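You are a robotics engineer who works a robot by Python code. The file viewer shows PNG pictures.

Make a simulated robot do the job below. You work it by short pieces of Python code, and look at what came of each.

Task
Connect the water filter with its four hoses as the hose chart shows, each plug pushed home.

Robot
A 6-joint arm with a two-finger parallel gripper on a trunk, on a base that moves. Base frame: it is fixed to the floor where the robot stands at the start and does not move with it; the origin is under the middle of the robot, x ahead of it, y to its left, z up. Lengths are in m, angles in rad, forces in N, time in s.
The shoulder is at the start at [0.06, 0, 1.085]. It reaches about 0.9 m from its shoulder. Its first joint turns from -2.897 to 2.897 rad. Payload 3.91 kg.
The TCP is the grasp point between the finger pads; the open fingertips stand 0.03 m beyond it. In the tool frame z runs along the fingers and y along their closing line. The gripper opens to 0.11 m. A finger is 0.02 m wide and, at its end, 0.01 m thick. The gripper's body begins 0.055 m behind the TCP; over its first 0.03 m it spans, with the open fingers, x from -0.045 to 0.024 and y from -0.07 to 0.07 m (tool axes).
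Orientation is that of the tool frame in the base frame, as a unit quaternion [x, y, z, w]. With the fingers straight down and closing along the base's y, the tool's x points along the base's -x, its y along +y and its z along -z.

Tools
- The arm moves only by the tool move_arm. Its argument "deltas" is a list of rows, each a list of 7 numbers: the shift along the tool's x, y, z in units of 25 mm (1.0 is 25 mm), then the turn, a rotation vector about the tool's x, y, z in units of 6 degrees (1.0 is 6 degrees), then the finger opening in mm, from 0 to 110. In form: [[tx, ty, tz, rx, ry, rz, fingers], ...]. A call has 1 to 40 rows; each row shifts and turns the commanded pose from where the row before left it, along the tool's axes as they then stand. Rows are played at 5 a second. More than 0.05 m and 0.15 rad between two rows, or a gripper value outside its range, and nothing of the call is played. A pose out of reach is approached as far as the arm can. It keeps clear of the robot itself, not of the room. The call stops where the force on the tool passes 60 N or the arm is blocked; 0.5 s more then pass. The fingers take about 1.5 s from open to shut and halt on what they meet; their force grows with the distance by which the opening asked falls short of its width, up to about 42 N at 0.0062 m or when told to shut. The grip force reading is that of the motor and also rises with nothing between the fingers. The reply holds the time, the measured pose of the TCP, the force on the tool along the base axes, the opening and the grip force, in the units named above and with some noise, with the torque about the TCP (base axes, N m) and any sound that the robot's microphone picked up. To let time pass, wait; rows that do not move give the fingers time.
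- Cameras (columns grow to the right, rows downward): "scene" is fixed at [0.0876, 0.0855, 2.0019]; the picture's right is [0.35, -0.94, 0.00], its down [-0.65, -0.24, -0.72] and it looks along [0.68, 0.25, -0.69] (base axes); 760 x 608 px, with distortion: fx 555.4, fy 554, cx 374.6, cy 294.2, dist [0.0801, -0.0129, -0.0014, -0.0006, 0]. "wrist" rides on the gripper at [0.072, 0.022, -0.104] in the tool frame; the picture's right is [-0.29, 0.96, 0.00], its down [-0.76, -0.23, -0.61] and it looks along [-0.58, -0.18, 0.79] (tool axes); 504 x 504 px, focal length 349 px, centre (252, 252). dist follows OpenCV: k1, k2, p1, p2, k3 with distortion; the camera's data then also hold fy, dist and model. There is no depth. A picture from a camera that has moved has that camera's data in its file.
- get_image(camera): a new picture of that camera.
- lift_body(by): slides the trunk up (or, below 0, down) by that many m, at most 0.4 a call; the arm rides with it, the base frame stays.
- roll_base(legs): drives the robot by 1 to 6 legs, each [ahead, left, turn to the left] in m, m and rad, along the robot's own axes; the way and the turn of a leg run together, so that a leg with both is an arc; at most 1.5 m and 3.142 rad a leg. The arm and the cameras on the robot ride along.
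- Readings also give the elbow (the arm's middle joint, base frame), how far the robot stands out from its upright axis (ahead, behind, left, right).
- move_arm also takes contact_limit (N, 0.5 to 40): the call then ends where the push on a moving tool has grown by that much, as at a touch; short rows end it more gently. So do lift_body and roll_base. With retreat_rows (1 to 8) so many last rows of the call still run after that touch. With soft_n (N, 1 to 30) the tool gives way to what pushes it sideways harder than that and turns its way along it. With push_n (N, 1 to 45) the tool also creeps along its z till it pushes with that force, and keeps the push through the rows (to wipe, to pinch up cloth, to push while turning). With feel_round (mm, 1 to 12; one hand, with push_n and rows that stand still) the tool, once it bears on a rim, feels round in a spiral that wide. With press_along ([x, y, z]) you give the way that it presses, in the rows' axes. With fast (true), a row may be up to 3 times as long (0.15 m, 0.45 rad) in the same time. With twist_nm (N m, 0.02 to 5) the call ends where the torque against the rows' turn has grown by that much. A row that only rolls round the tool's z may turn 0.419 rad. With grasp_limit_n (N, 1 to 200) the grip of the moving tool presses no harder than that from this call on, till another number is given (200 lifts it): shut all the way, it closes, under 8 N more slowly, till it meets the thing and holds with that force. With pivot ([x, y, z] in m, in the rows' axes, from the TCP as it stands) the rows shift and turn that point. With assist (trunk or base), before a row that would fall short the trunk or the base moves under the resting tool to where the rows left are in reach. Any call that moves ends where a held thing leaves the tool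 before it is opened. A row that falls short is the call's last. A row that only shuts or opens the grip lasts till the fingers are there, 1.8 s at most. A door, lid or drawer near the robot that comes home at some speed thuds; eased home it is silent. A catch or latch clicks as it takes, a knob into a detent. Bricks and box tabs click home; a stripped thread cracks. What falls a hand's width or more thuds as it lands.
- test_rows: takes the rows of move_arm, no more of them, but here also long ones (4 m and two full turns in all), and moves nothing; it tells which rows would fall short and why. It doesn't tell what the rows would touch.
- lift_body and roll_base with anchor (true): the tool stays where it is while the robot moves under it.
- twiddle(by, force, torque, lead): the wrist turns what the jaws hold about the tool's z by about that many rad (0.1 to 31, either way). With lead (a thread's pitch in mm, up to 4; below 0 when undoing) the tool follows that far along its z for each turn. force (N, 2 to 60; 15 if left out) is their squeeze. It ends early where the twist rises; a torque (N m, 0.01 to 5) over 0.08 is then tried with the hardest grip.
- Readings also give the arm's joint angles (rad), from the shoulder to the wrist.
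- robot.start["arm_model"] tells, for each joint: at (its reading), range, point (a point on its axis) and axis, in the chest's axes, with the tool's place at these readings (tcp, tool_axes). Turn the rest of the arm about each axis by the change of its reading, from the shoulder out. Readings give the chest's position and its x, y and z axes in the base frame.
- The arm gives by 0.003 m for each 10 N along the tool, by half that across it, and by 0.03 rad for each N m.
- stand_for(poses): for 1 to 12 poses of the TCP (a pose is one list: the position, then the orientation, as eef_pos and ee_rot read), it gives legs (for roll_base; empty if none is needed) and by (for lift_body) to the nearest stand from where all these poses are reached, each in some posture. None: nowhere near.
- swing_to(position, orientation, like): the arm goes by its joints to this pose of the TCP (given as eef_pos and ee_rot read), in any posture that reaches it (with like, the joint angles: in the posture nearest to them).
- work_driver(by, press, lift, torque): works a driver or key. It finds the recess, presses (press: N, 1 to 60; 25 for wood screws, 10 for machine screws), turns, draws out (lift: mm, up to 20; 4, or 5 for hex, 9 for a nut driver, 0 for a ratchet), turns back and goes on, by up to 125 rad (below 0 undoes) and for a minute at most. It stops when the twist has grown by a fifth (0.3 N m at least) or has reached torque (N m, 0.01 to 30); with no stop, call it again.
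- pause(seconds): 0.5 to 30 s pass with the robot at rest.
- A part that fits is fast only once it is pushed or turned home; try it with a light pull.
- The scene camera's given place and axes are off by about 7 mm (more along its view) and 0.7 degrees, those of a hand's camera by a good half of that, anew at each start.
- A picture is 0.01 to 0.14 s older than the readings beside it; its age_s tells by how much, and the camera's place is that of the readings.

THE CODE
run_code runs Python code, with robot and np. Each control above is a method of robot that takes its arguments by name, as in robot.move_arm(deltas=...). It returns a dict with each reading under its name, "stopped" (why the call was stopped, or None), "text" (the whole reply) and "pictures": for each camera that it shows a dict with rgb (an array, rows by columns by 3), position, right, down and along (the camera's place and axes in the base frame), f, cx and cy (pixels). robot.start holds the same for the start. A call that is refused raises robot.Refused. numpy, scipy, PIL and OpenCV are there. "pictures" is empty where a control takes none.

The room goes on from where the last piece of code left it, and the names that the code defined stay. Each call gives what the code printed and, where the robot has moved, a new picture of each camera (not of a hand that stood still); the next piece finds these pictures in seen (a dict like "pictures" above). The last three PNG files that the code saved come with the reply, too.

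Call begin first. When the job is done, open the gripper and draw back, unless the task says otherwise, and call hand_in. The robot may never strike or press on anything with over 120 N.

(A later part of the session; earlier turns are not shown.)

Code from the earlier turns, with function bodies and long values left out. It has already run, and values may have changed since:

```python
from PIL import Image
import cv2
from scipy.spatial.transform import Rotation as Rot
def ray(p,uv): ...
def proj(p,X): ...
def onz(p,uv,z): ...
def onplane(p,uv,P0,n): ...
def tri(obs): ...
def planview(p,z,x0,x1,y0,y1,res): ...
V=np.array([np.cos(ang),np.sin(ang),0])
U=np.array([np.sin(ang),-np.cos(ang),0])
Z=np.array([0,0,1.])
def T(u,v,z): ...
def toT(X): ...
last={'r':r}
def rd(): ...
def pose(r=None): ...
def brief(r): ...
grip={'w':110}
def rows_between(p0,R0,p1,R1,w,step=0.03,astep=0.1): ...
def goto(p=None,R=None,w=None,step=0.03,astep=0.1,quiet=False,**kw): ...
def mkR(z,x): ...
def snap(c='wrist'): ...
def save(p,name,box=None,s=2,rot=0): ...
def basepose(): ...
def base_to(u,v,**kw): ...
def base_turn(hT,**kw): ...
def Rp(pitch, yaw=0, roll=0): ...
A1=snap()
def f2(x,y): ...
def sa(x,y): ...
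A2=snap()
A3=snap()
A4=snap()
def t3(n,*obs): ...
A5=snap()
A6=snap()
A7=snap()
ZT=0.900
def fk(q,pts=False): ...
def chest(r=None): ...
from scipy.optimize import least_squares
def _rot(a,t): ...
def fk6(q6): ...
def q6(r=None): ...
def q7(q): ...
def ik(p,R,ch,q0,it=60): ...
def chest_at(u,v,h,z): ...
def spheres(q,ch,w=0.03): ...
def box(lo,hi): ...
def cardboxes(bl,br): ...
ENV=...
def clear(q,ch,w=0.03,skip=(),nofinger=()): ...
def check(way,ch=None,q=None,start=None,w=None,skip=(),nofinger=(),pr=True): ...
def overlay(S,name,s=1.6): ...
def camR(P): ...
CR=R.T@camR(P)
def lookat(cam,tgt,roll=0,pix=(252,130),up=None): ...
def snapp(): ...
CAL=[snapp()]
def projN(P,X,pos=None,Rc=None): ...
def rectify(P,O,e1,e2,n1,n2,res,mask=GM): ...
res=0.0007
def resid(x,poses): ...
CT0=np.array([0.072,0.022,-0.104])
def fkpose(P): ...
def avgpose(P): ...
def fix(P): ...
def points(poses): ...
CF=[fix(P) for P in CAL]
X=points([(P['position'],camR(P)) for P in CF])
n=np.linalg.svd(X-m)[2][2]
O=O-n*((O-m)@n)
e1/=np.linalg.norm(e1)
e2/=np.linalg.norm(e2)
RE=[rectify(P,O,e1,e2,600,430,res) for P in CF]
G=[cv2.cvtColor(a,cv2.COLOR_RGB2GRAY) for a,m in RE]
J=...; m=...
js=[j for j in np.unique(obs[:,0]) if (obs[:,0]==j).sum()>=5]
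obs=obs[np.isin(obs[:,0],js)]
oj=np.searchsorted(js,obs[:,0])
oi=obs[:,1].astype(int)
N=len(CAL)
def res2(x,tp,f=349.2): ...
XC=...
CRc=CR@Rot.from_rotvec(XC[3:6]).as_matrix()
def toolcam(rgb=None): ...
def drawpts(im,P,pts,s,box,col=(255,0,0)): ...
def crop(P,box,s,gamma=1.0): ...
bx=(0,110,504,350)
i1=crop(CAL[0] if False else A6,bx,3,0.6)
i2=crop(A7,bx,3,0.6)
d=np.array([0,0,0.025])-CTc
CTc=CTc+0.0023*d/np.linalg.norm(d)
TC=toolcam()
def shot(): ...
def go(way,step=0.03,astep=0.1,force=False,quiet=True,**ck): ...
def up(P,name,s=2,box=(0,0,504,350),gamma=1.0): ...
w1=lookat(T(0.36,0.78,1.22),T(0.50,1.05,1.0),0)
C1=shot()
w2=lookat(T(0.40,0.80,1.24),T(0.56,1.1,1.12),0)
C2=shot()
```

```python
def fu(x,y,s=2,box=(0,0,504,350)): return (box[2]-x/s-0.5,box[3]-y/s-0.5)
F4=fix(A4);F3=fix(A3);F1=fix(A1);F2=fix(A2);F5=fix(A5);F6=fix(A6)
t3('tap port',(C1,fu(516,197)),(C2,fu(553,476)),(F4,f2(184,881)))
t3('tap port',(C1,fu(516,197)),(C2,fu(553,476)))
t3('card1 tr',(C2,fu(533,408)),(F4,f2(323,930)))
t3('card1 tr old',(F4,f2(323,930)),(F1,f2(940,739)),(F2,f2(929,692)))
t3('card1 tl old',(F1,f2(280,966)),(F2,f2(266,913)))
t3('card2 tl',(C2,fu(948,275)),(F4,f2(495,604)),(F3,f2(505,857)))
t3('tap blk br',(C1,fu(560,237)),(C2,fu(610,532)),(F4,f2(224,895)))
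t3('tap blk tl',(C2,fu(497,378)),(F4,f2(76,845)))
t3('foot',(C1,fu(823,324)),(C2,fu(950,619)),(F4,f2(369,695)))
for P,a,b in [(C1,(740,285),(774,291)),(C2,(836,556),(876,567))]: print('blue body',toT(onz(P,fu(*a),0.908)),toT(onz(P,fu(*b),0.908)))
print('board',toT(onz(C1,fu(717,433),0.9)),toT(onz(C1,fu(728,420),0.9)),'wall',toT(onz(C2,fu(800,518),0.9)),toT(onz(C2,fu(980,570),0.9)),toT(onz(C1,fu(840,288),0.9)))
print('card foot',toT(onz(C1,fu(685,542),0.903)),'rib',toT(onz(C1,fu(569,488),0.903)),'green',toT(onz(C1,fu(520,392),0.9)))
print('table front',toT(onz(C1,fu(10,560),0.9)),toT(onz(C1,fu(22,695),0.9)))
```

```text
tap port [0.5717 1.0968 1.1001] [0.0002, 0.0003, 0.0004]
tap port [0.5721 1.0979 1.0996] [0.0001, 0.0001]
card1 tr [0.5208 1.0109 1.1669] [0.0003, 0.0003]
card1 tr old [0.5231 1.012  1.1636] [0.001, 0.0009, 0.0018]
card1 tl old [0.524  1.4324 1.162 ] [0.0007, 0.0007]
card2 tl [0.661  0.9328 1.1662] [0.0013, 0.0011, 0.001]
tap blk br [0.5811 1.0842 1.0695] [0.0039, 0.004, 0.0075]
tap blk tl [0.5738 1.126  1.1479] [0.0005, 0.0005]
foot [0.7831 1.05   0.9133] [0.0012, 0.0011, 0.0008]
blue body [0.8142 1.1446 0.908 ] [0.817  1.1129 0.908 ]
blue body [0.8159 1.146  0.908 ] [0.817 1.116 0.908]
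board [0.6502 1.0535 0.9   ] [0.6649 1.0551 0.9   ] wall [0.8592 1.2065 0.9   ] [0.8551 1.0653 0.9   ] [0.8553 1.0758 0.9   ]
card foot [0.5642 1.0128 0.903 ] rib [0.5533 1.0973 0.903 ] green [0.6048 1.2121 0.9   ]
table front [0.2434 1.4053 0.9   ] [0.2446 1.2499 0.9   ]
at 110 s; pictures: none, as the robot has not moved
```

```python
ENV['board']=[box([0.650,1.052,0.9],[0.666,1.61,1.402]),box([0.66,1.050,0.9],[0.784,1.61,0.913])]
ENV['blocks']=[box([0.572,1.064,1.08],[0.65,1.60,1.152])]
ENV['tap']=[box([0.535,1.088,1.15],[0.625,1.104,1.27])]
ENV['cart']=[box([0.578,1.16,0.9],[0.65,1.50,1.08])]
ENV['table']=[box([0.244,0.35,0.86],[0.86,2.3,ZT])];ENV['wall']=[box([0.855,-1,0],[1.2,2.4,2.5])]
ENV['card1']=cardboxes([0.371,1.432],[0.373,1.011]);ENV['card2']=cardboxes([0.515,0.897],[0.607,0.487])
CARD1_0=([0.369,1.432],[0.370,1.011])
def seeds(p,ch):
    c,C=ch;d=C.T@(p-c);a=-np.arctan2(d[1],d[0]-0.06)
    return [np.array([a,0.8,1.0,s4,0.9,s6]) for s4,s6 in((0,0),(0,1.5),(0,-1.5),(1,-2),(-1,2))]
def ikbest(p,R,ch):
    best=None
    for s in seeds(p,ch):
        q,e=ik(p,R,ch,s,40)
        if e<0.001 and q[4]>0: return q,e
        if best is None or e<best[1]: best=(q,e)
    return best
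import time
t0=time.time();out=[]
pb=T(0.8165,1.128,0.908)
for a in (20,30,40):
  for b in (30,45,60,70):
   for yw in (0,-20):
    for flip in (1,-1):
        Ry=_rot(Z,np.radians(yw))
        y=Ry@(np.cos(np.radians(a))*U+np.sin(np.radians(a))*Z);dn=Ry@(np.sin(np.radians(a))*U-np.cos(np.radians(a))*Z)
        z=np.cos(np.radians(b))*dn+np.sin(np.radians(b))*(Ry@V);R=mkR(z,np.cross(y*flip,z));p=pb-0.024*z+0.003*Z
        for bv in (0.65,0.8,0.95):
            ch=chest_at(0.0,bv,0,1.148);q,e=ikbest(p,R,ch)
            if e>0.001: continue
            cl=clear(q,ch,0.03,skip=('card1',),nofinger=('table','board'))
            out.append((min(v[0] for k,v in cl.items() if k!='card2'),cl['card2'][0],a,b,yw,flip,bv,q.round(2),{k:v for k,v in cl.items() if v[0]<0.03}))
print(time.time()-t0,len(out))
for o in sorted(out,key=lambda o:-min(o[0],o[1]))[:8]: print(o)
print()
for o in sorted(out,key=lambda o:-o[0])[:12]: print(o)
```

```text
8.544476747512817 62
(0.012, 0.024, 20, 45, -20, -1, 0.95, array([-0.07,  1.43,  0.56,  0.94,  0.75, -1.89]), {'table': (0.012, 'cam'), 'wall': (0.012, 'finger'), 'board': (0.019, 'body'), 'card2': (0.024, 'fore')})
(0.011, 0.018, 30, 30, 0, -1, 0.8, array([-0.31,  1.61,  0.13,  0.48,  0.83, -1.62]), {'wall': (0.012, 'finger'), 'board': (0.011, 'fore'), 'blocks': (0.029, 'fore'), 'card2': (0.018, 'fore')})
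(0.008, 0.018, 30, 30, 0, 1, 0.8, array([-0.31,  1.61,  0.12,  0.48,  0.83,  1.52]), {'table': (0.025, 'body'), 'wall': (0.008, 'body'), 'board': (0.011, 'fore'), 'blocks': (0.029, 'fore'), 'card2': (0.018, 'fore')})
(0.005, 0.024, 20, 45, -20, 1, 0.95, array([-0.07,  1.44,  0.56,  0.94,  0.75,  1.26]), {'table': (0.018, 'body'), 'wall': (0.012, 'finger'), 'board': (0.005, 'body'), 'card2': (0.024, 'fore')})
(0.005, 0.034, 30, 45, -20, -1, 0.95, array([-0.09,  1.38,  0.71,  1.15,  0.57, -2.22]), {'table': (0.005, 'cam'), 'wall': (0.013, 'finger'), 'board': (0.006, 'body'), 'blocks': (0.023, 'fore')})
(0.005, 0.004, 20, 45, -20, 1, 0.8, array([-0.29,  1.55,  0.29,  0.73,  0.68,  1.63]), {'table': (0.018, 'body'), 'wall': (0.012, 'finger'), 'board': (0.005, 'body'), 'card2': (0.004, 'fore')})
(0.012, 0.004, 20, 45, -20, -1, 0.8, array([-0.29,  1.55,  0.3 ,  0.73,  0.68, -1.51]), {'table': (0.012, 'cam'), 'wall': (0.012, 'finger'), 'board': (0.019, 'body'), 'card2': (0.004, 'fore')})
(0.003, 0.039, 30, 30, 0, -1, 0.95, array([-0.1 ,  1.43,  0.49,  0.7 ,  0.78, -2.02]), {'wall': (0.012, 'finger'), 'board': (0.003, 'fore'), 'blocks': (0.015, 'fore')})

(0.012, 0.004, 20, 45, -20, -1, 0.8, array([-0.29,  1.55,  0.3 ,  0.73,  0.68, -1.51]), {'table': (0.012, 'cam'), 'wall': (0.012, 'finger'), 'board': (0.019, 'body'), 'card2': (0.004, 'fore')})
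(0.012, 0.024, 20, 45, -20, -1, 0.95, array([-0.07,  1.43,  0.56,  0.94,  0.75, -1.89]), {'table': (0.012, 'cam'), 'wall': (0.012, 'finger'), 'board': (0.019, 'body'), 'card2': (0.024, 'fore')})
(0.011, 0.018, 30, 30, 0, -1, 0.8, array([-0.31,  1.61,  0.13,  0.48,  0.83, -1.62]), {'wall': (0.012, 'finger'), 'board': (0.011, 'fore'), 'blocks': (0.029, 'fore'), 'card2': (0.018, 'fore')})
(0.008, 0.018, 30, 30, 0, 1, 0.8, array([-0.31,  1.61,  0.12,  0.48,  0.83,  1.52]), {'table': (0.025, 'body'), 'wall': (0.008, 'body'), 'board': (0.011, 'fore'), 'blocks': (0.029, 'fore'), 'card2': (0.018, 'fore')})
(0.005, 0.004, 20, 45, -20, 1, 0.8, array([-0.29,  1.55,  0.29,  0.73,  0.68,  1.63]), {'table': (0.018, 'body'), 'wall': (0.012, 'finger'), 'board': (0.005, 'body'), 'card2': (0.004, 'fore')})
(0.005, 0.024, 20, 45, -20, 1, 0.95, array([-0.07,  1.44,  0.56,  0.94,  0.75,  1.26]), {'table': (0.018, 'body'), 'wall': (0.012, 'finger'), 'board': (0.005, 'body'), 'card2': (0.024, 'fore')})
(0.005, 0.001, 30, 45, 0, -1, 0.95, array([-0.02,  1.57,  0.3 ,  0.97,  1.01, -2.21]), {'table': (0.005, 'cam'), 'wall': (0.005, 'body'), 'board': (0.006, 'body'), 'card2': (0.001, 'fore')})
(0.005, 0.034, 30, 45, -20, -1, 0.95, array([-0.09,  1.38,  0.71,  1.15,  0.57, -2.22]), {'table': (0.005, 'cam'), 'wall': (0.013, 'finger'), 'board': (0.006, 'body'), 'blocks': (0.023, 'fore')})
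(0.003, 0.039, 30, 30, 0, -1, 0.95, array([-0.1 ,  1.43,  0.49,  0.7 ,  0.78, -2.02]), {'wall': (0.012, 'finger'), 'board': (0.003, 'fore'), 'blocks': (0.015, 'fore')})
(0.002, 0.039, 30, 30, 0, 1, 0.95, array([-0.1 ,  1.43,  0.49,  0.7 ,  0.78,  1.12]), {'table': (0.025, 'body'), 'wall': (0.008, 'body'), 'board': (0.002, 'fore'), 'blocks': (0.015, 'fore')})
(0.001, 0.017, 30, 45, -20, -1, 0.8, array([-0.32,  1.49,  0.49,  0.87,  0.46, -1.78]), {'table': (0.005, 'cam'), 'wall': (0.013, 'finger'), 'board': (0.001, 'wrist'), 'blocks': (0.022, 'wrist'), 'card2': (0.017, 'fore')})
(-0.001, 0.042, 40, 30, 0, -1, 0.95, array([-0.1 ,  1.38,  0.69,  0.98,  0.56, -2.38]), {'table': (0.018, 'body'), 'wall': (0.014, 'finger'), 'board': (-0.001, 'wrist'), 'blocks': (0.013, 'fore')})
at 110 s; pictures: none, as the robot has not moved
```

```python
go([(T(0.36,0.88,1.33),Rp(60,30)),(T(0.33,0.90,1.38),Rp(60))])
base_to(-0.38,0.9)
base_to(-0.38,0.45)
r=base_turn(np.pi/2);r=base_turn(np.pi-0.01)
K1=shot();up(K1,'a.png')
p,R=pose()
r=goto(p,R@Rot.from_rotvec([0,-0.45,0]).as_matrix())
K2=shot();up(K2,'b.png')
```

```text
stop None | T [0.3294 0.8998 1.3824] z [ 0.5032 -0.0002 -0.8641] x [-0.8641 -0.003  -0.5032] | F [-0.1  0.2 -0.5] w 0.1102 g 0.0 q [-0.014, -0.101, 0.0, 1.417, -0.003, 1.297, 0.003]
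base [-0.374  0.899 -0.01 ] None
base [-0.38   0.454 -0.001] None
base [-0.378  0.45   1.578] None
base [-0.38   0.457  3.122] None
stop None | T [-0.8099  0.4557  1.382 ] z [-0.8278  0.0056 -0.561 ] x [ 0.561  -0.0064 -0.8278] | F [ 1.  -0.6  0.2] w 0.1102 g 0.1 q [-0.016, -0.3, 0.0, 1.744, -0.007, 0.723, 0.009]
at 130 s; pictures: scene, wrist, a.png, b.png
```

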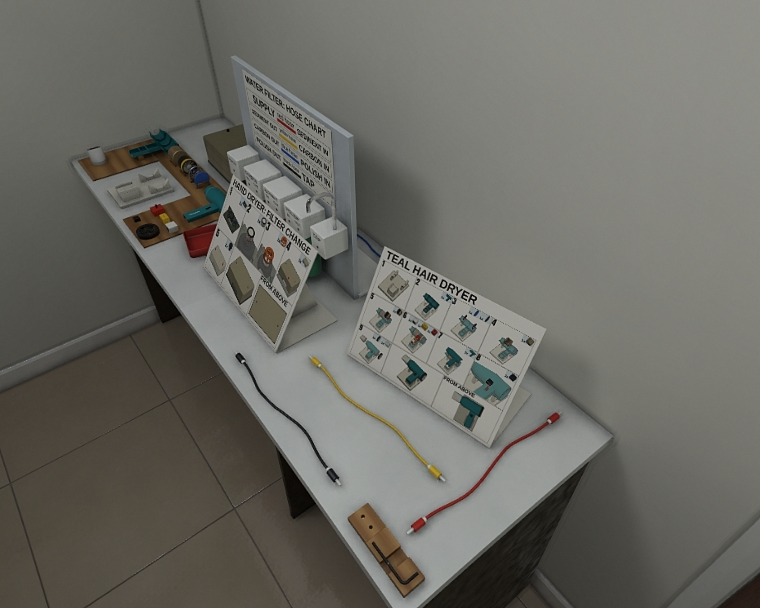

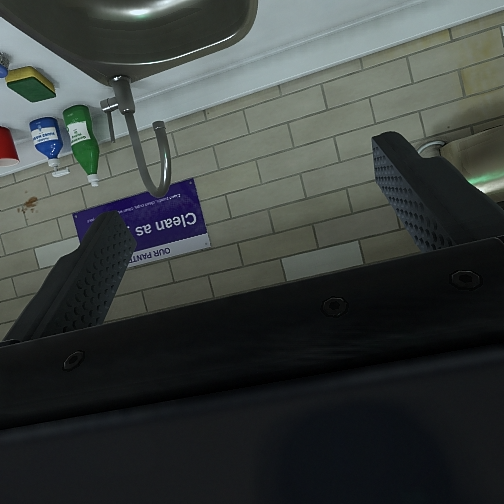

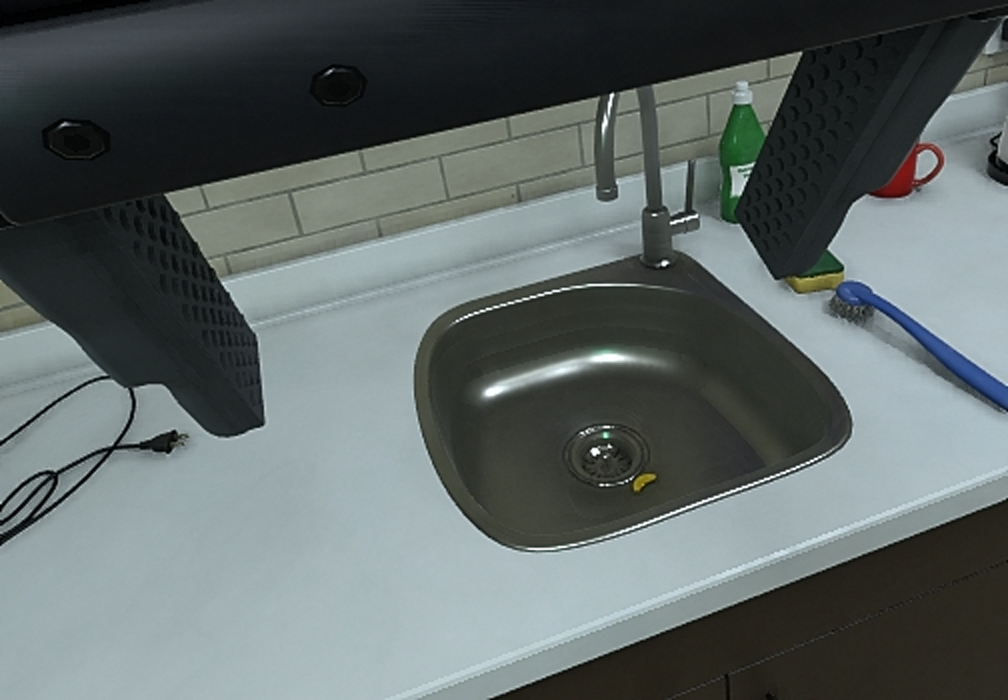

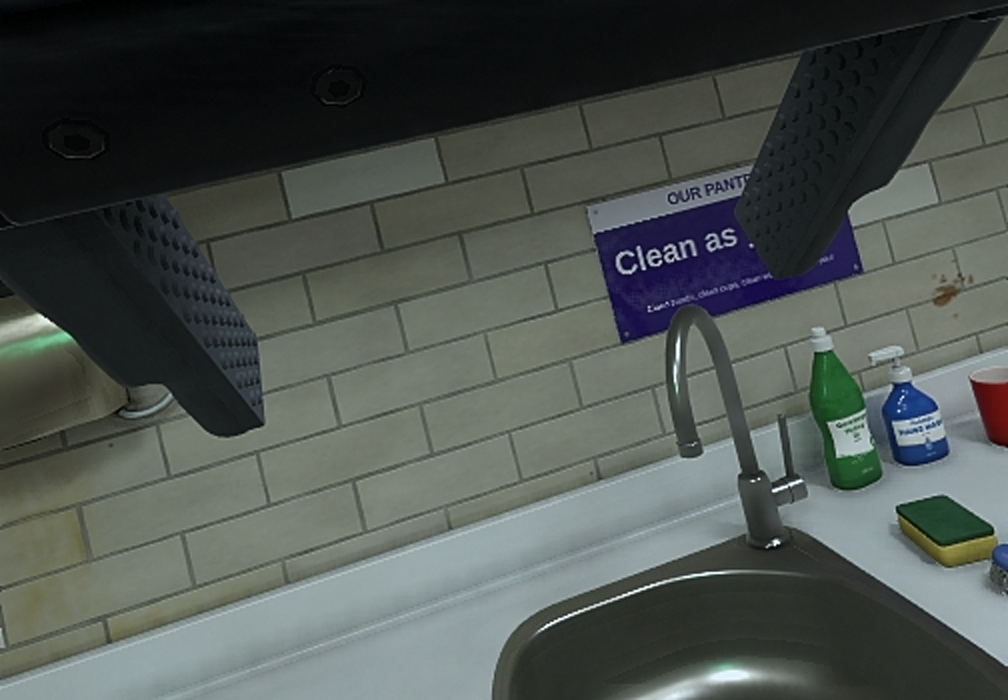

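```python
r=goto(p,R)
base_to(-0.50,0.2)
K3=shot();up(K3,'a.png')
p2,R2=pose()
r=goto(p2+[0,0,-0.05]-0.05*U,R2@Rot.from_rotvec([0,0.25,0]).as_matrix())
K4=shot();up(K4,'b.png')
```

```text
stop None | T [-0.8097  0.4565  1.3814] z [-0.5047  0.0142 -0.8632] x [ 0.8632 -0.0023 -0.5048] | F [1.  1.  0.3] w 0.1102 g 0.1 q [-0.014, -0.101, 0.0, 1.421, -0.009, 1.292, 0.0]
base [-0.495  0.196  3.122] None
stop None | T [-0.9797  0.1976  1.3298] z [-0.2749  0.0088 -0.9614] x [ 0.9614 -0.0047 -0.275 ] | F [-0.1  0.   0. ] w 0.1102 g 0.2 q [-0.017, 0.155, 0.0, 1.271, -0.007, 1.435, 0.002]
at 135 s; pictures: scene, wrist, a.png, b.png
```

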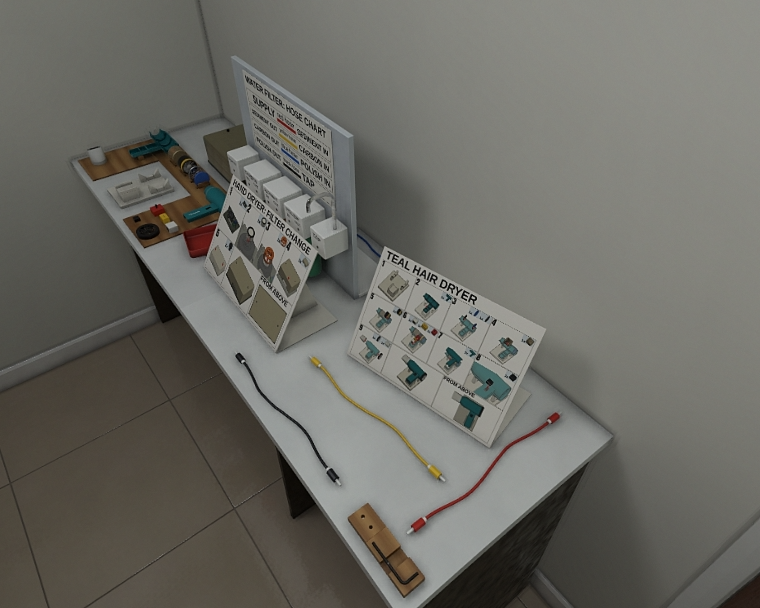

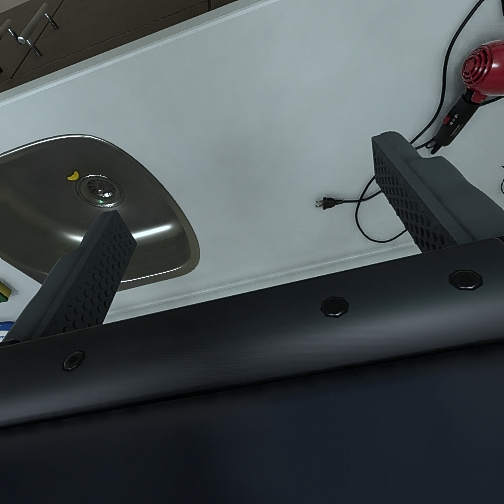

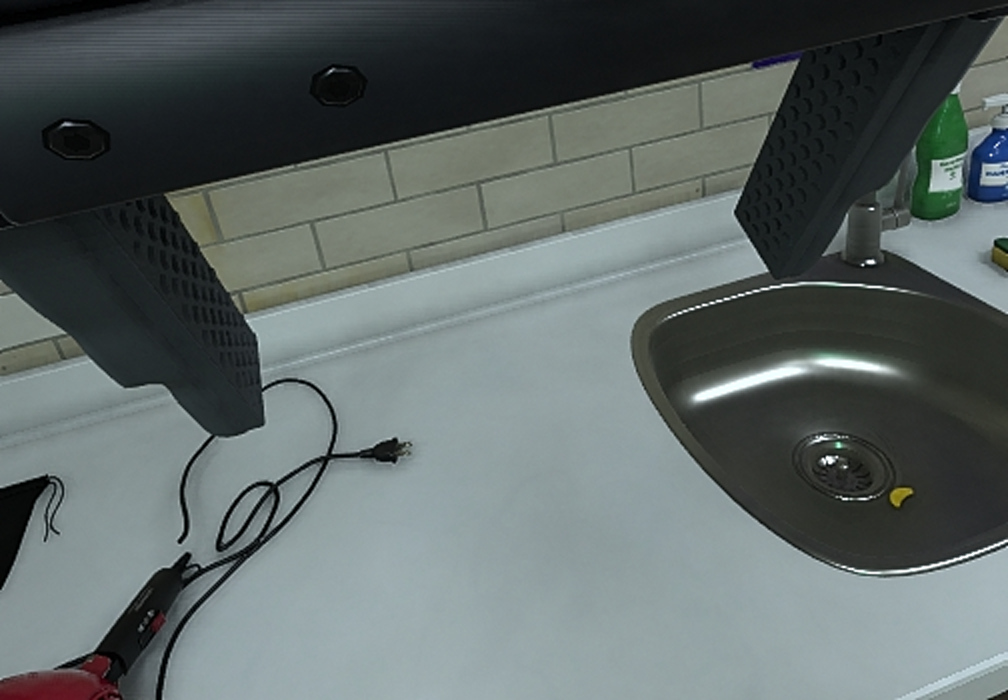

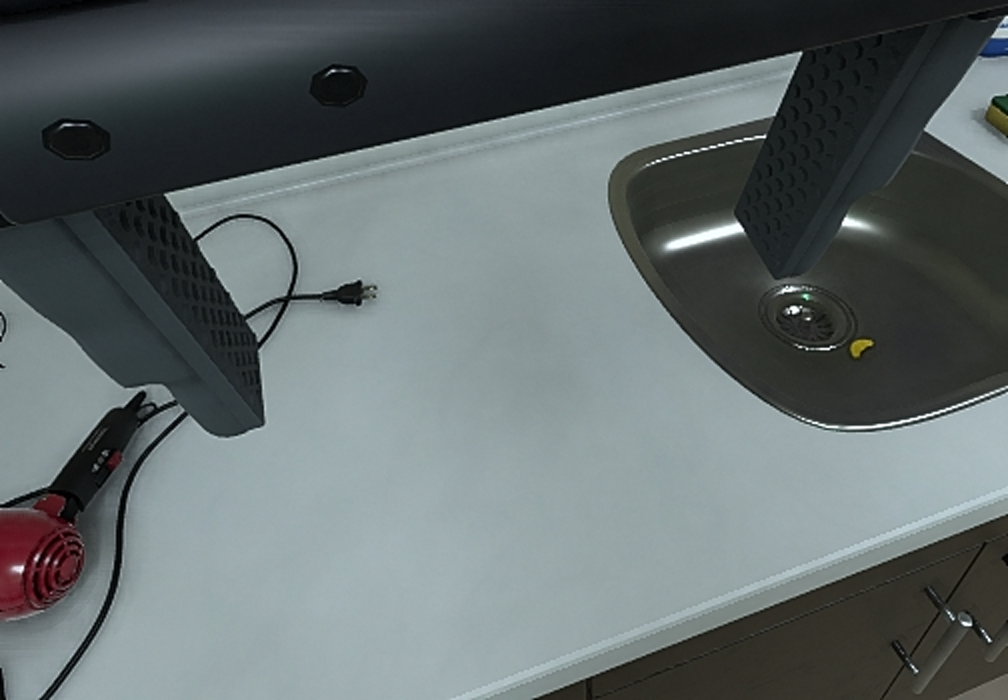

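```python
a=t3('plug',(K1,fu(172,440)),(K3,fu(394,449)),(K4,fu(358,293)))
for zz in (0.9,):
  for n,uv in dict(front1=(500,690),front2=(900,535),sinkL=(740,375),sinkL2=(820,425),cord=(122,500),cord2=(50,695),cord3=(185,415),cplug=(375,293)).items(): print(n,toT(onz(K4,fu(*uv),zz)))
print(toT(onz(K3,fu(450,305),0.9)))
```

```text
plug [-1.4458  0.135   0.904 ] [0.001, 0.0007, 0.0014]
front1 [-1.0565  0.1763  0.9   ]
front2 [-1.059   0.4738  0.9   ]
sinkL [-1.2195  0.4452  0.9   ]
sinkL2 [-1.1535  0.4778  0.9   ]
cord [-1.2791 -0.0802  0.9   ]
cord2 [-1.1456 -0.1069  0.9   ]
cord3 [-1.3492 -0.0358  0.9   ]
cplug [-1.4422  0.151   0.9   ]
[-1.7182  0.2506  0.9   ]
at 135 s; pictures: none, as the robot has not moved
```

```python
base_to(-0.62,0.2)
r=goto(T(-1.15,0.2,0.97),Rp(90,180),w=0)
r=robot.move_arm(deltas=[[0,0,0,0,0,0,0]]*2);last['r']=r
r=goto(T(-1.15,0.2,0.915),Rp(90,180),step=0.002,contact_limit=3)
r=goto(T(-1.08,0.2,1.15),Rp(90,180))
r=goto(T(-1.05,0.2,1.35),Rp(65,180),w=110)
base_to(-0.38,0.4)
base_turn(np.pi/2)
base_to(-0.38,1.2)
r=base_turn(0);brief(r)
```

```text
base [-0.624  0.197  3.117] None
stop None | T [-1.1515  0.2008  0.9674] z [-0.0006  0.0019 -1.    ] x [ 1.      0.0023 -0.0006] | F [ 0.6 -0.1 -0.3] w 0.0001 g 31.3 q [-0.017, 0.791, 0.0, 1.518, -0.002, 0.831, -0.005]
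stop stopped in row 24: the force on the tool changed by as much as was asked; the commanded pose now lies on the row's line, as far along as the tool got | T [-1.1497  0.1998  0.9305] z [-0.0006  0.0019 -1.    ] x [ 1.      0.0023 -0.0006] | F [ 0.5 -0.5 -0.2] w 0.0001 g 31.5 q [-0.017, 0.867, 0.0, 1.531, -0.002, 0.744, -0.005]
stop None | T [-1.0801  0.2007  1.1497] z [-0.0006  0.0019 -1.    ] x [ 1.      0.0023 -0.0006] | F [0.3 0.2 0. ] w 0.0001 g 30.9 q [-0.016, 0.33, 0.0, 1.593, -0.002, 1.216, -0.009]
stop None | T [-1.0495  0.2004  1.3483] z [-0.4249 -0.     -0.9052] x [ 0.9052 -0.0037 -0.4249] | F [ 0.  -0.4 -0.1] w 0.1098 g 0.0 q [-0.009, -0.079, 0.0, 1.471, 0.007, 1.307, -0.009]
base [-0.379  0.402  3.117] None
base [-0.378  0.401  1.56 ] None
base [-0.382  1.193  1.558] None
base [-0.379  1.187 -0.003] None
stop None | T [0.0444 1.1949 1.3494] z [ 0.4252  0.0098 -0.905 ] x [-0.905  -0.011  -0.4253] | F [ 0.4  0.7 -0.3] w 0.1098 g 0.0 q [-0.009, -0.079, 0.0, 1.473, 0.009, 1.307, -0.009]
at 165 s; pictures: scene, wrist
```

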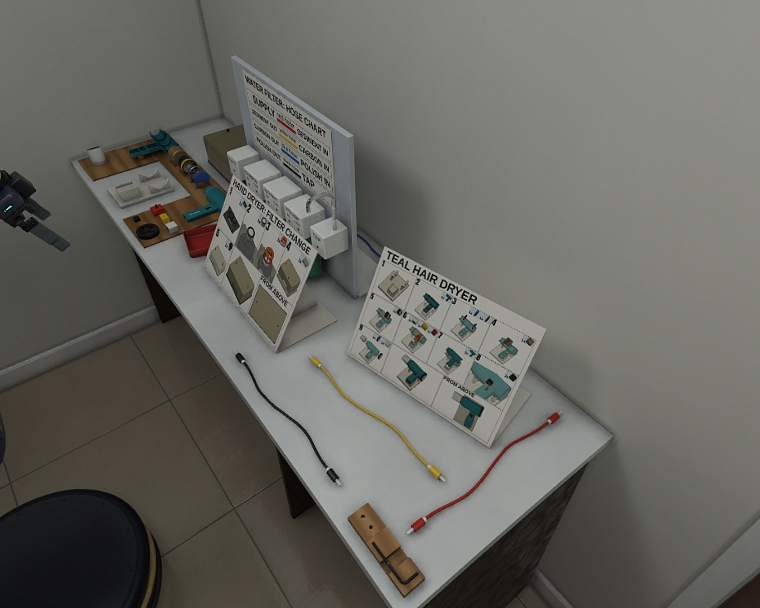

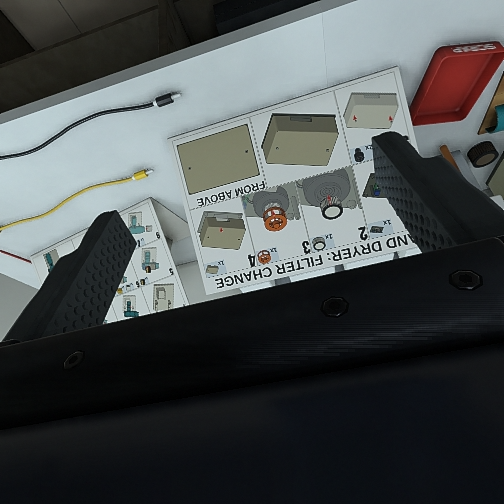

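```python
base_to(-0.10,1.22)
H1=shot();up(H1,'a.png')
SC_home=snap('scene')
DN=-0.5*U-0.866*Z;NN=0.866*U-0.5*Z
top=T(0.5235,1.222,1.164)
for b in (0,-20,-30,-40):
  for flip in (1,-1):
    for bu in (-0.02,-0.10):
     for bv in (1.22,1.35):
      z=np.cos(np.radians(b))*DN+np.sin(np.radians(b))*V;R=mkR(z,np.cross(NN*flip,z));p=top+0.008*DN
      ch=chest_at(bu,bv,0,1.145);q,e=ikbest(p,R,ch)
      if e<0.001: print(b,flip,bu,bv,toT(R[:,0]).round(2),q.round(2),{k:v for k,v in clear(q,ch,0.03,nofinger=('card1',)).items() if v[0]<0.03})
```

```text
base [-0.097  1.223  0.007] None
0 1 -0.02 1.22 [-0.  1. -0.] [-0.    0.85  0.85  0.    1.96  1.58] {'board': (-0.014, 'wrist'), 'blocks': (0.01, 'finger')}
0 1 -0.02 1.35 [-0.  1. -0.] [ 0.22  0.89  0.77 -0.12  1.99  1.34] {'board': (-0.017, 'wrist'), 'blocks': (0.01, 'finger')}
0 -1 -0.02 1.22 [ 0. -1.  0.] [-0.    0.85  0.85  0.    1.96 -1.57] {'board': (-0.014, 'wrist'), 'blocks': (0.01, 'finger'), 'tap': (0.008, 'cam')}
0 -1 -0.02 1.35 [ 0. -1.  0.] [ 0.22  0.89  0.77 -0.12  1.99 -1.81] {'board': (-0.017, 'wrist'), 'blocks': (0.01, 'finger'), 'tap': (0.008, 'cam')}
-20 1 -0.02 1.22 [-0.17  0.94 -0.3 ] [-0.13  0.85  0.88 -0.31  1.95  1.57] {'board': (-0.01, 'wrist'), 'blocks': (0.01, 'finger')}
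-20 1 -0.02 1.35 [-0.17  0.94 -0.3 ] [ 0.1   0.85  0.89 -0.42  1.87  1.35] {'board': (-0.008, 'wrist'), 'blocks': (0.01, 'finger')}
-20 -1 -0.02 1.22 [ 0.17 -0.94  0.3 ] [-0.13  0.85  0.88 -0.31  1.95 -1.57] {'board': (-0.01, 'wrist'), 'blocks': (0.009, 'body')}
-20 -1 -0.02 1.35 [ 0.17 -0.94  0.3 ] [ 0.1   0.85  0.89 -0.42  1.87 -1.79] {'board': (-0.008, 'wrist'), 'blocks': (0.009, 'body')}
-30 1 -0.02 1.22 [-0.25  0.87 -0.43] [-0.18  0.86  0.91 -0.46  1.94  1.57] {'board': (-0.004, 'wrist'), 'blocks': (0.009, 'finger'), 'card1': (0.026, 'cam')}
-30 1 -0.02 1.35 [-0.25  0.87 -0.43] [ 0.04  0.83  0.96 -0.56  1.81  1.38] {'board': (-0.002, 'wrist'), 'blocks': (0.009, 'finger'), 'card1': (0.026, 'cam')}
-30 -1 -0.02 1.22 [ 0.25 -0.87  0.43] [-0.18  0.86  0.92 -0.46  1.94 -1.57] {'board': (-0.004, 'wrist'), 'blocks': (0.001, 'body'), 'card1': (0.022, 'body')}
-30 -1 -0.02 1.35 [ 0.25 -0.87  0.43] [ 0.04  0.83  0.96 -0.56  1.81 -1.76] {'board': (-0.001, 'wrist'), 'blocks': (0.001, 'body'), 'card1': (0.022, 'body')}
-40 1 -0.02 1.22 [-0.32  0.77 -0.56] [-0.24  0.86  0.96 -0.61  1.92  1.58] {'board': (0.005, 'wrist'), 'blocks': (-0.002, 'cam'), 'card1': (0.005, 'cam')}
-40 1 -0.02 1.35 [-0.32  0.77 -0.56] [-0.01  0.82  1.04 -0.71  1.76  1.42] {'board': (0.007, 'wrist'), 'blocks': (-0.002, 'cam'), 'card1': (0.005, 'cam')}
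-40 1 -0.1 1.35 [-0.32  0.77 -0.56] [-0.01  1.07  0.57 -0.75  1.92  1.27] {'board': (0.009, 'wrist'), 'blocks': (-0.002, 'cam'), 'card1': (0.005, 'cam')}
-40 -1 -0.02 1.22 [ 0.32 -0.77  0.56] [-0.24  0.86  0.96 -0.61  1.92 -1.56] {'board': (0.005, 'wrist'), 'blocks': (-0.009, 'body'), 'card1': (0.011, 'body')}
-40 -1 -0.02 1.35 [ 0.32 -0.77  0.56] [-0.01  0.82  1.04 -0.71  1.76 -1.72] {'board': (0.007, 'wrist'), 'blocks': (-0.009, 'body'), 'card1': (0.011, 'body')}
-40 -1 -0.1 1.35 [ 0.32 -0.77  0.56] [-0.01  1.07  0.57 -0.75  1.92 -1.87] {'board': (0.009, 'wrist'), 'blocks': (-0.009, 'body'), 'card1': (0.011, 'body')}
at 168 s; pictures: scene, wrist, a.png
```

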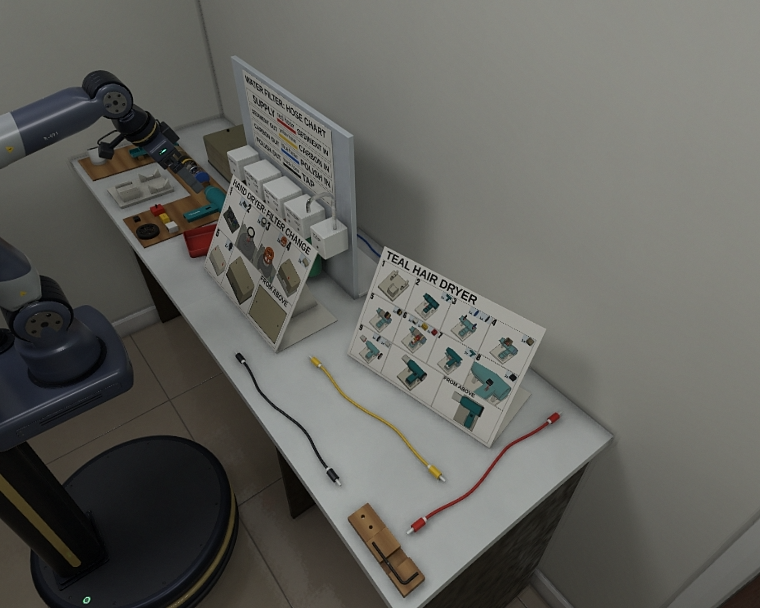

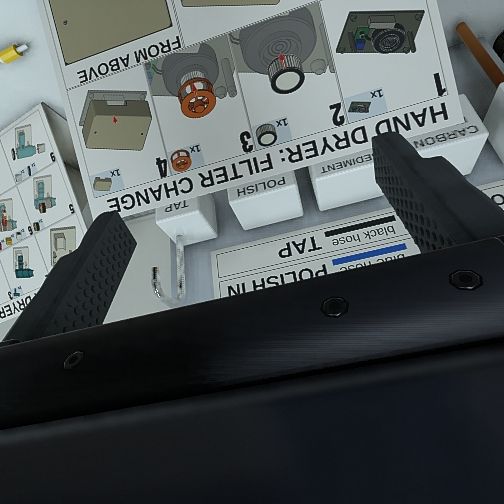

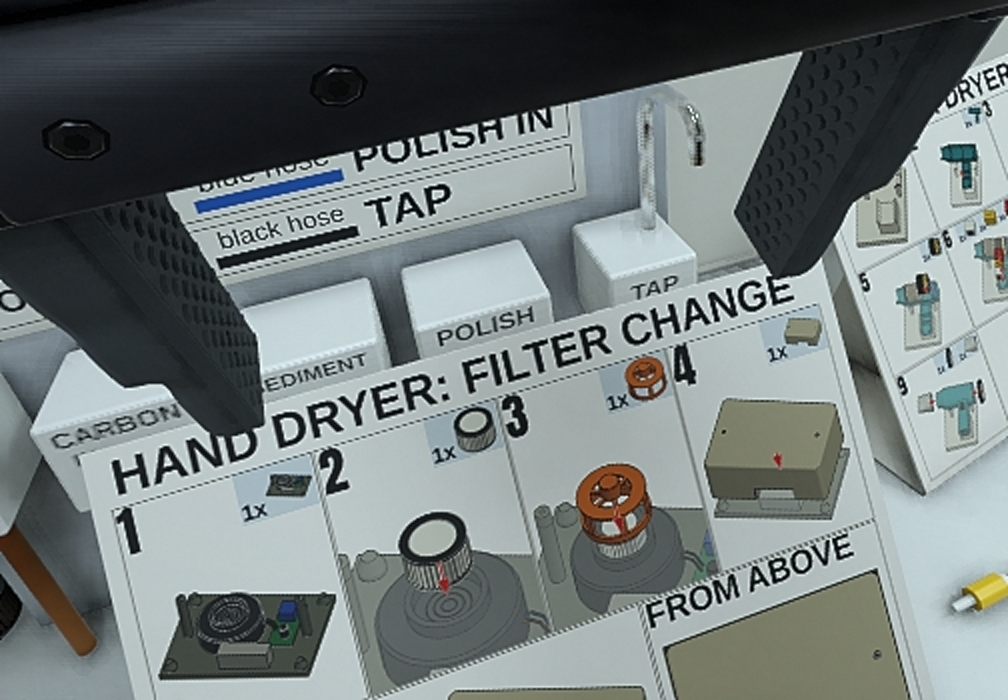

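```python
base_to(-0.05,1.22)
def Rcard(tilt):
    a=np.radians(tilt);return mkR(-np.sin(a)*U-np.cos(a)*Z,V)
Rg=Rcard(12)
way=[(T(0.42,1.222,1.32),Rp(80,0,0)),(T(0.46,1.222,1.28),Rp(90,0,-45)),(T(0.46,1.222,1.28),Rp(90,0,45))]
print(toT(Rp(90,0,90)[:,0]),toT(Rp(90,0,-90)[:,0]))
s=90 if toT(Rp(90,0,90)[:,0])[1]>0 else -90
way=[(T(0.42,1.222,1.32),Rp(80,0,0)),(T(0.47,1.222,1.27),Rp(90,0,s)),(T(0.525,1.222,1.22),Rg)]
grip['w']=36
check(way+[(T(0.508,1.222,1.146),Rg)],nofinger=('card1',))
go(way)
H2=shot();up(H2,'a.png')
print(toT(onplane(H1,fu(80,452),top,Z)))
```

```text
base [-0.054  1.219  0.001] None
[-0.  1. -0.] [-0. -1. -0.]
  -> [0.42  1.222 1.32 ] err 0.0000 dq 0.07 q5min 1.36 [-0.    0.19  1.25 -0.    1.52  0.01] {}
  -> [0.47  1.222 1.27 ] err 0.0001 dq 0.06 q5min 1.53 [-0.    0.43  1.09 -0.    1.62  1.58] {}
  -> [0.525 1.222 1.22 ] err 0.0000 dq 0.09 q5min 1.66 [-0.    0.74  0.78  0.    1.83  1.57] {'board': (0.034, 'body'), 'blocks': (0.041, 'finger')}
  -> [0.508 1.222 1.146] err 0.0000 dq 0.06 q5min 1.59 [-0.    0.72  1.03  0.    1.59  1.57] {'board': (0.038, 'body'), 'blocks': (0.02, 'finger'), 'card1': (0.034, 'body')}
stop None | T [0.5258 1.2222 1.2191] z [-0.2064  0.0039 -0.9785] x [0.0011 1.     0.0038] | F [-0.2 -0.  -0.5] w 0.0355 g 0.1 q [0.0, 0.737, 0.0, 0.785, 0.005, 1.824, 1.574]
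[0.5215 1.4324 1.164 ]
at 176 s; pictures: scene, wrist, a.png
```

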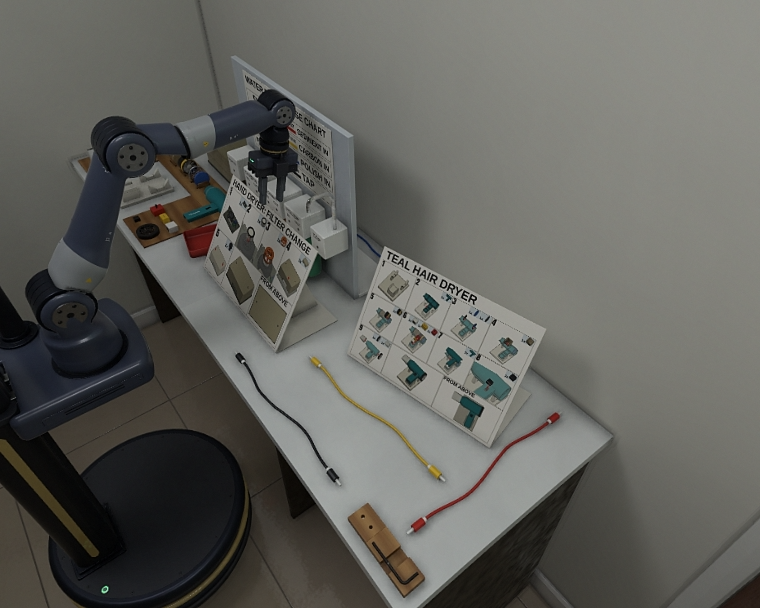

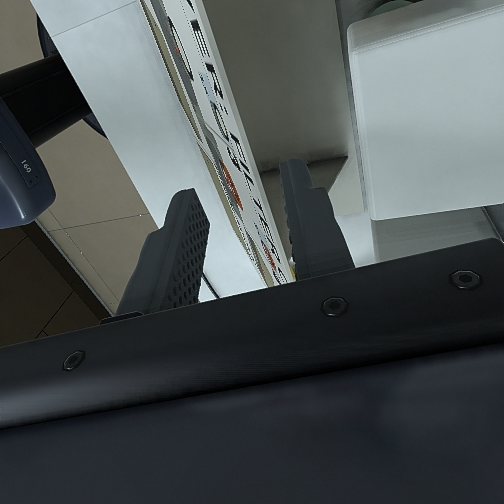

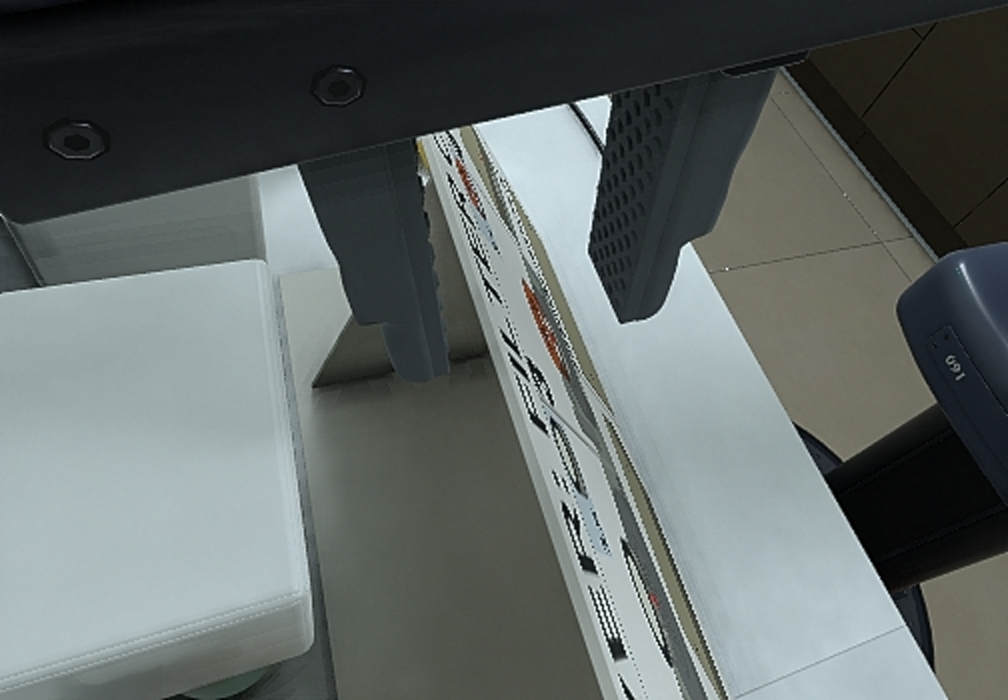

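```python
for uv in [(598,695),(612,695),(428,165)]: print(toT(onz(H2,fu(*uv),1.163)))
r=goto(T(0.5215,1.222,1.19),Rg,step=0.005,contact_limit=4)
r=goto(T(0.510,1.222,1.146),Rg,step=0.005,contact_limit=4)
H3=shot();up(H3,'a.png')
```

```text
[0.5213 1.2895 1.163 ]
[0.5186 1.2902 1.163 ]
[0.5226 1.1541 1.163 ]
stop None | T [0.522  1.2221 1.1905] z [-0.2101 -0.0028 -0.9777] x [ 0.003   1.     -0.0035] | F [0.5 1.1 0.1] w 0.0355 g 0.0 q [0.0, 0.733, 0.0, 0.88, -0.003, 1.738, 1.574]
stop None | T [0.5111 1.2211 1.1463] z [-0.2045  0.0031 -0.9789] x [0.0019 1.     0.0027] | F [-0.6  0.4  0. ] w 0.0355 g 0.1 q [0.002, 0.724, 0.0, 1.026, 0.003, 1.595, 1.571]
at 181 s; pictures: scene, wrist, a.png
```

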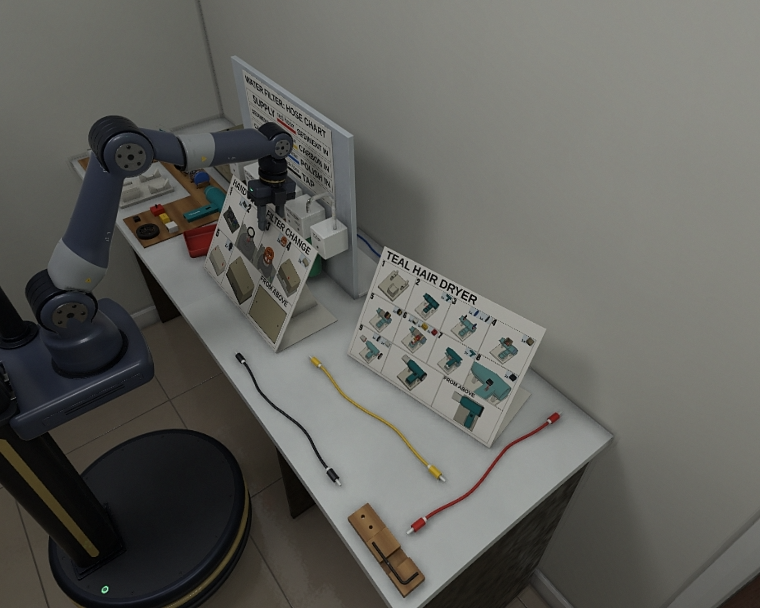

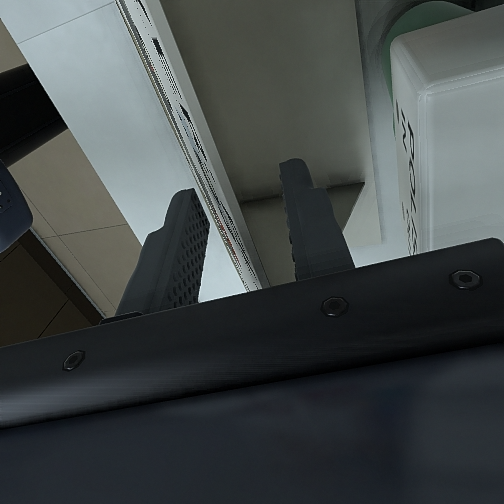

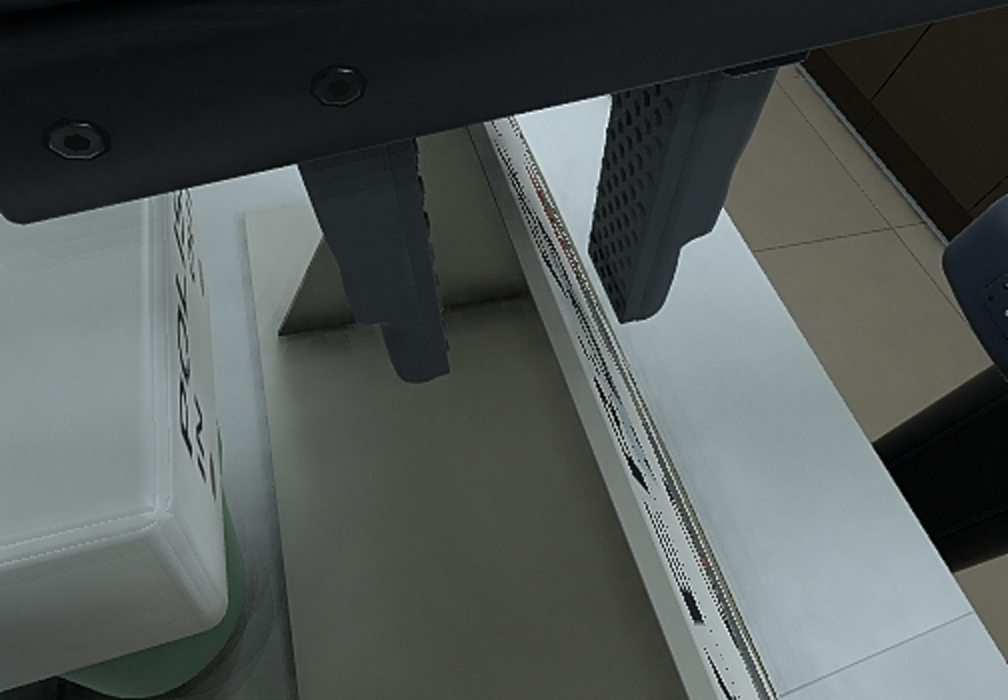

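```python
def cardtcp(th,w,E=T(0.370,1.222,0.900),tilt=12):
    a=np.radians(th);b=np.radians(tilt)
    tp=E+0.304*(np.sin(a)*U+np.cos(a)*Z);N=np.cos(b)*U-np.sin(b)*Z;dn=-np.sin(b)*U-np.cos(b)*Z
    return tp-(w/2000-0.002)*N+0.022*dn
for th,w in [(30,32),(27,28),(24,24),(21,20)]:
    r=goto(cardtcp(th,w),Rg,w=w,step=0.004,contact_limit=10)
    if r['stopped']: break
r=rd();print(toT(r['mean force']))
H4=shot();up(H4,'a.png');save(snap('scene'),'b.png',box=(180,100,400,380),s=4)
```

```text
stop None | T [0.5044 1.2223 1.1451] z [-0.2056  0.001  -0.9786] x [-0.001   1.      0.0013] | F [ 0.1 -0.2  0.2] w 0.0319 g 0.1 q [0.0, 0.703, 0.0, 1.066, 0.003, 1.578, 1.573]
stop None | T [0.4907 1.2227 1.1512] z [-0.2073  0.002  -0.9783] x [-0.0009  1.      0.0022] | F [ 0.6 -0.1  1.1] w 0.0282 g 0.2 q [0.0, 0.663, 0.0, 1.11, 0.002, 1.574, 1.573]
stop None | T [0.4786 1.2218 1.1581] z [-0.2066 -0.0005 -0.9784] x [ 0.0006  1.     -0.0007] | F [1.3 0.2 0.7] w 0.0238 g 0.5 q [0.002, 0.628, 0.0, 1.148, 0.002, 1.574, 1.571]
stop None | T [0.4673 1.2216 1.1634] z [-0.2066 -0.0005 -0.9784] x [ 0.0006  1.     -0.0007] | F [ 0.6 -0.1 -0.2] w 0.0197 g 0.5 q [0.002, 0.592, 0.0, 1.187, 0.002, 1.573, 1.571]
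[ 0.2649  0.0872 -0.48  ]
at 186 s; pictures: scene, wrist, a.png, b.png
```

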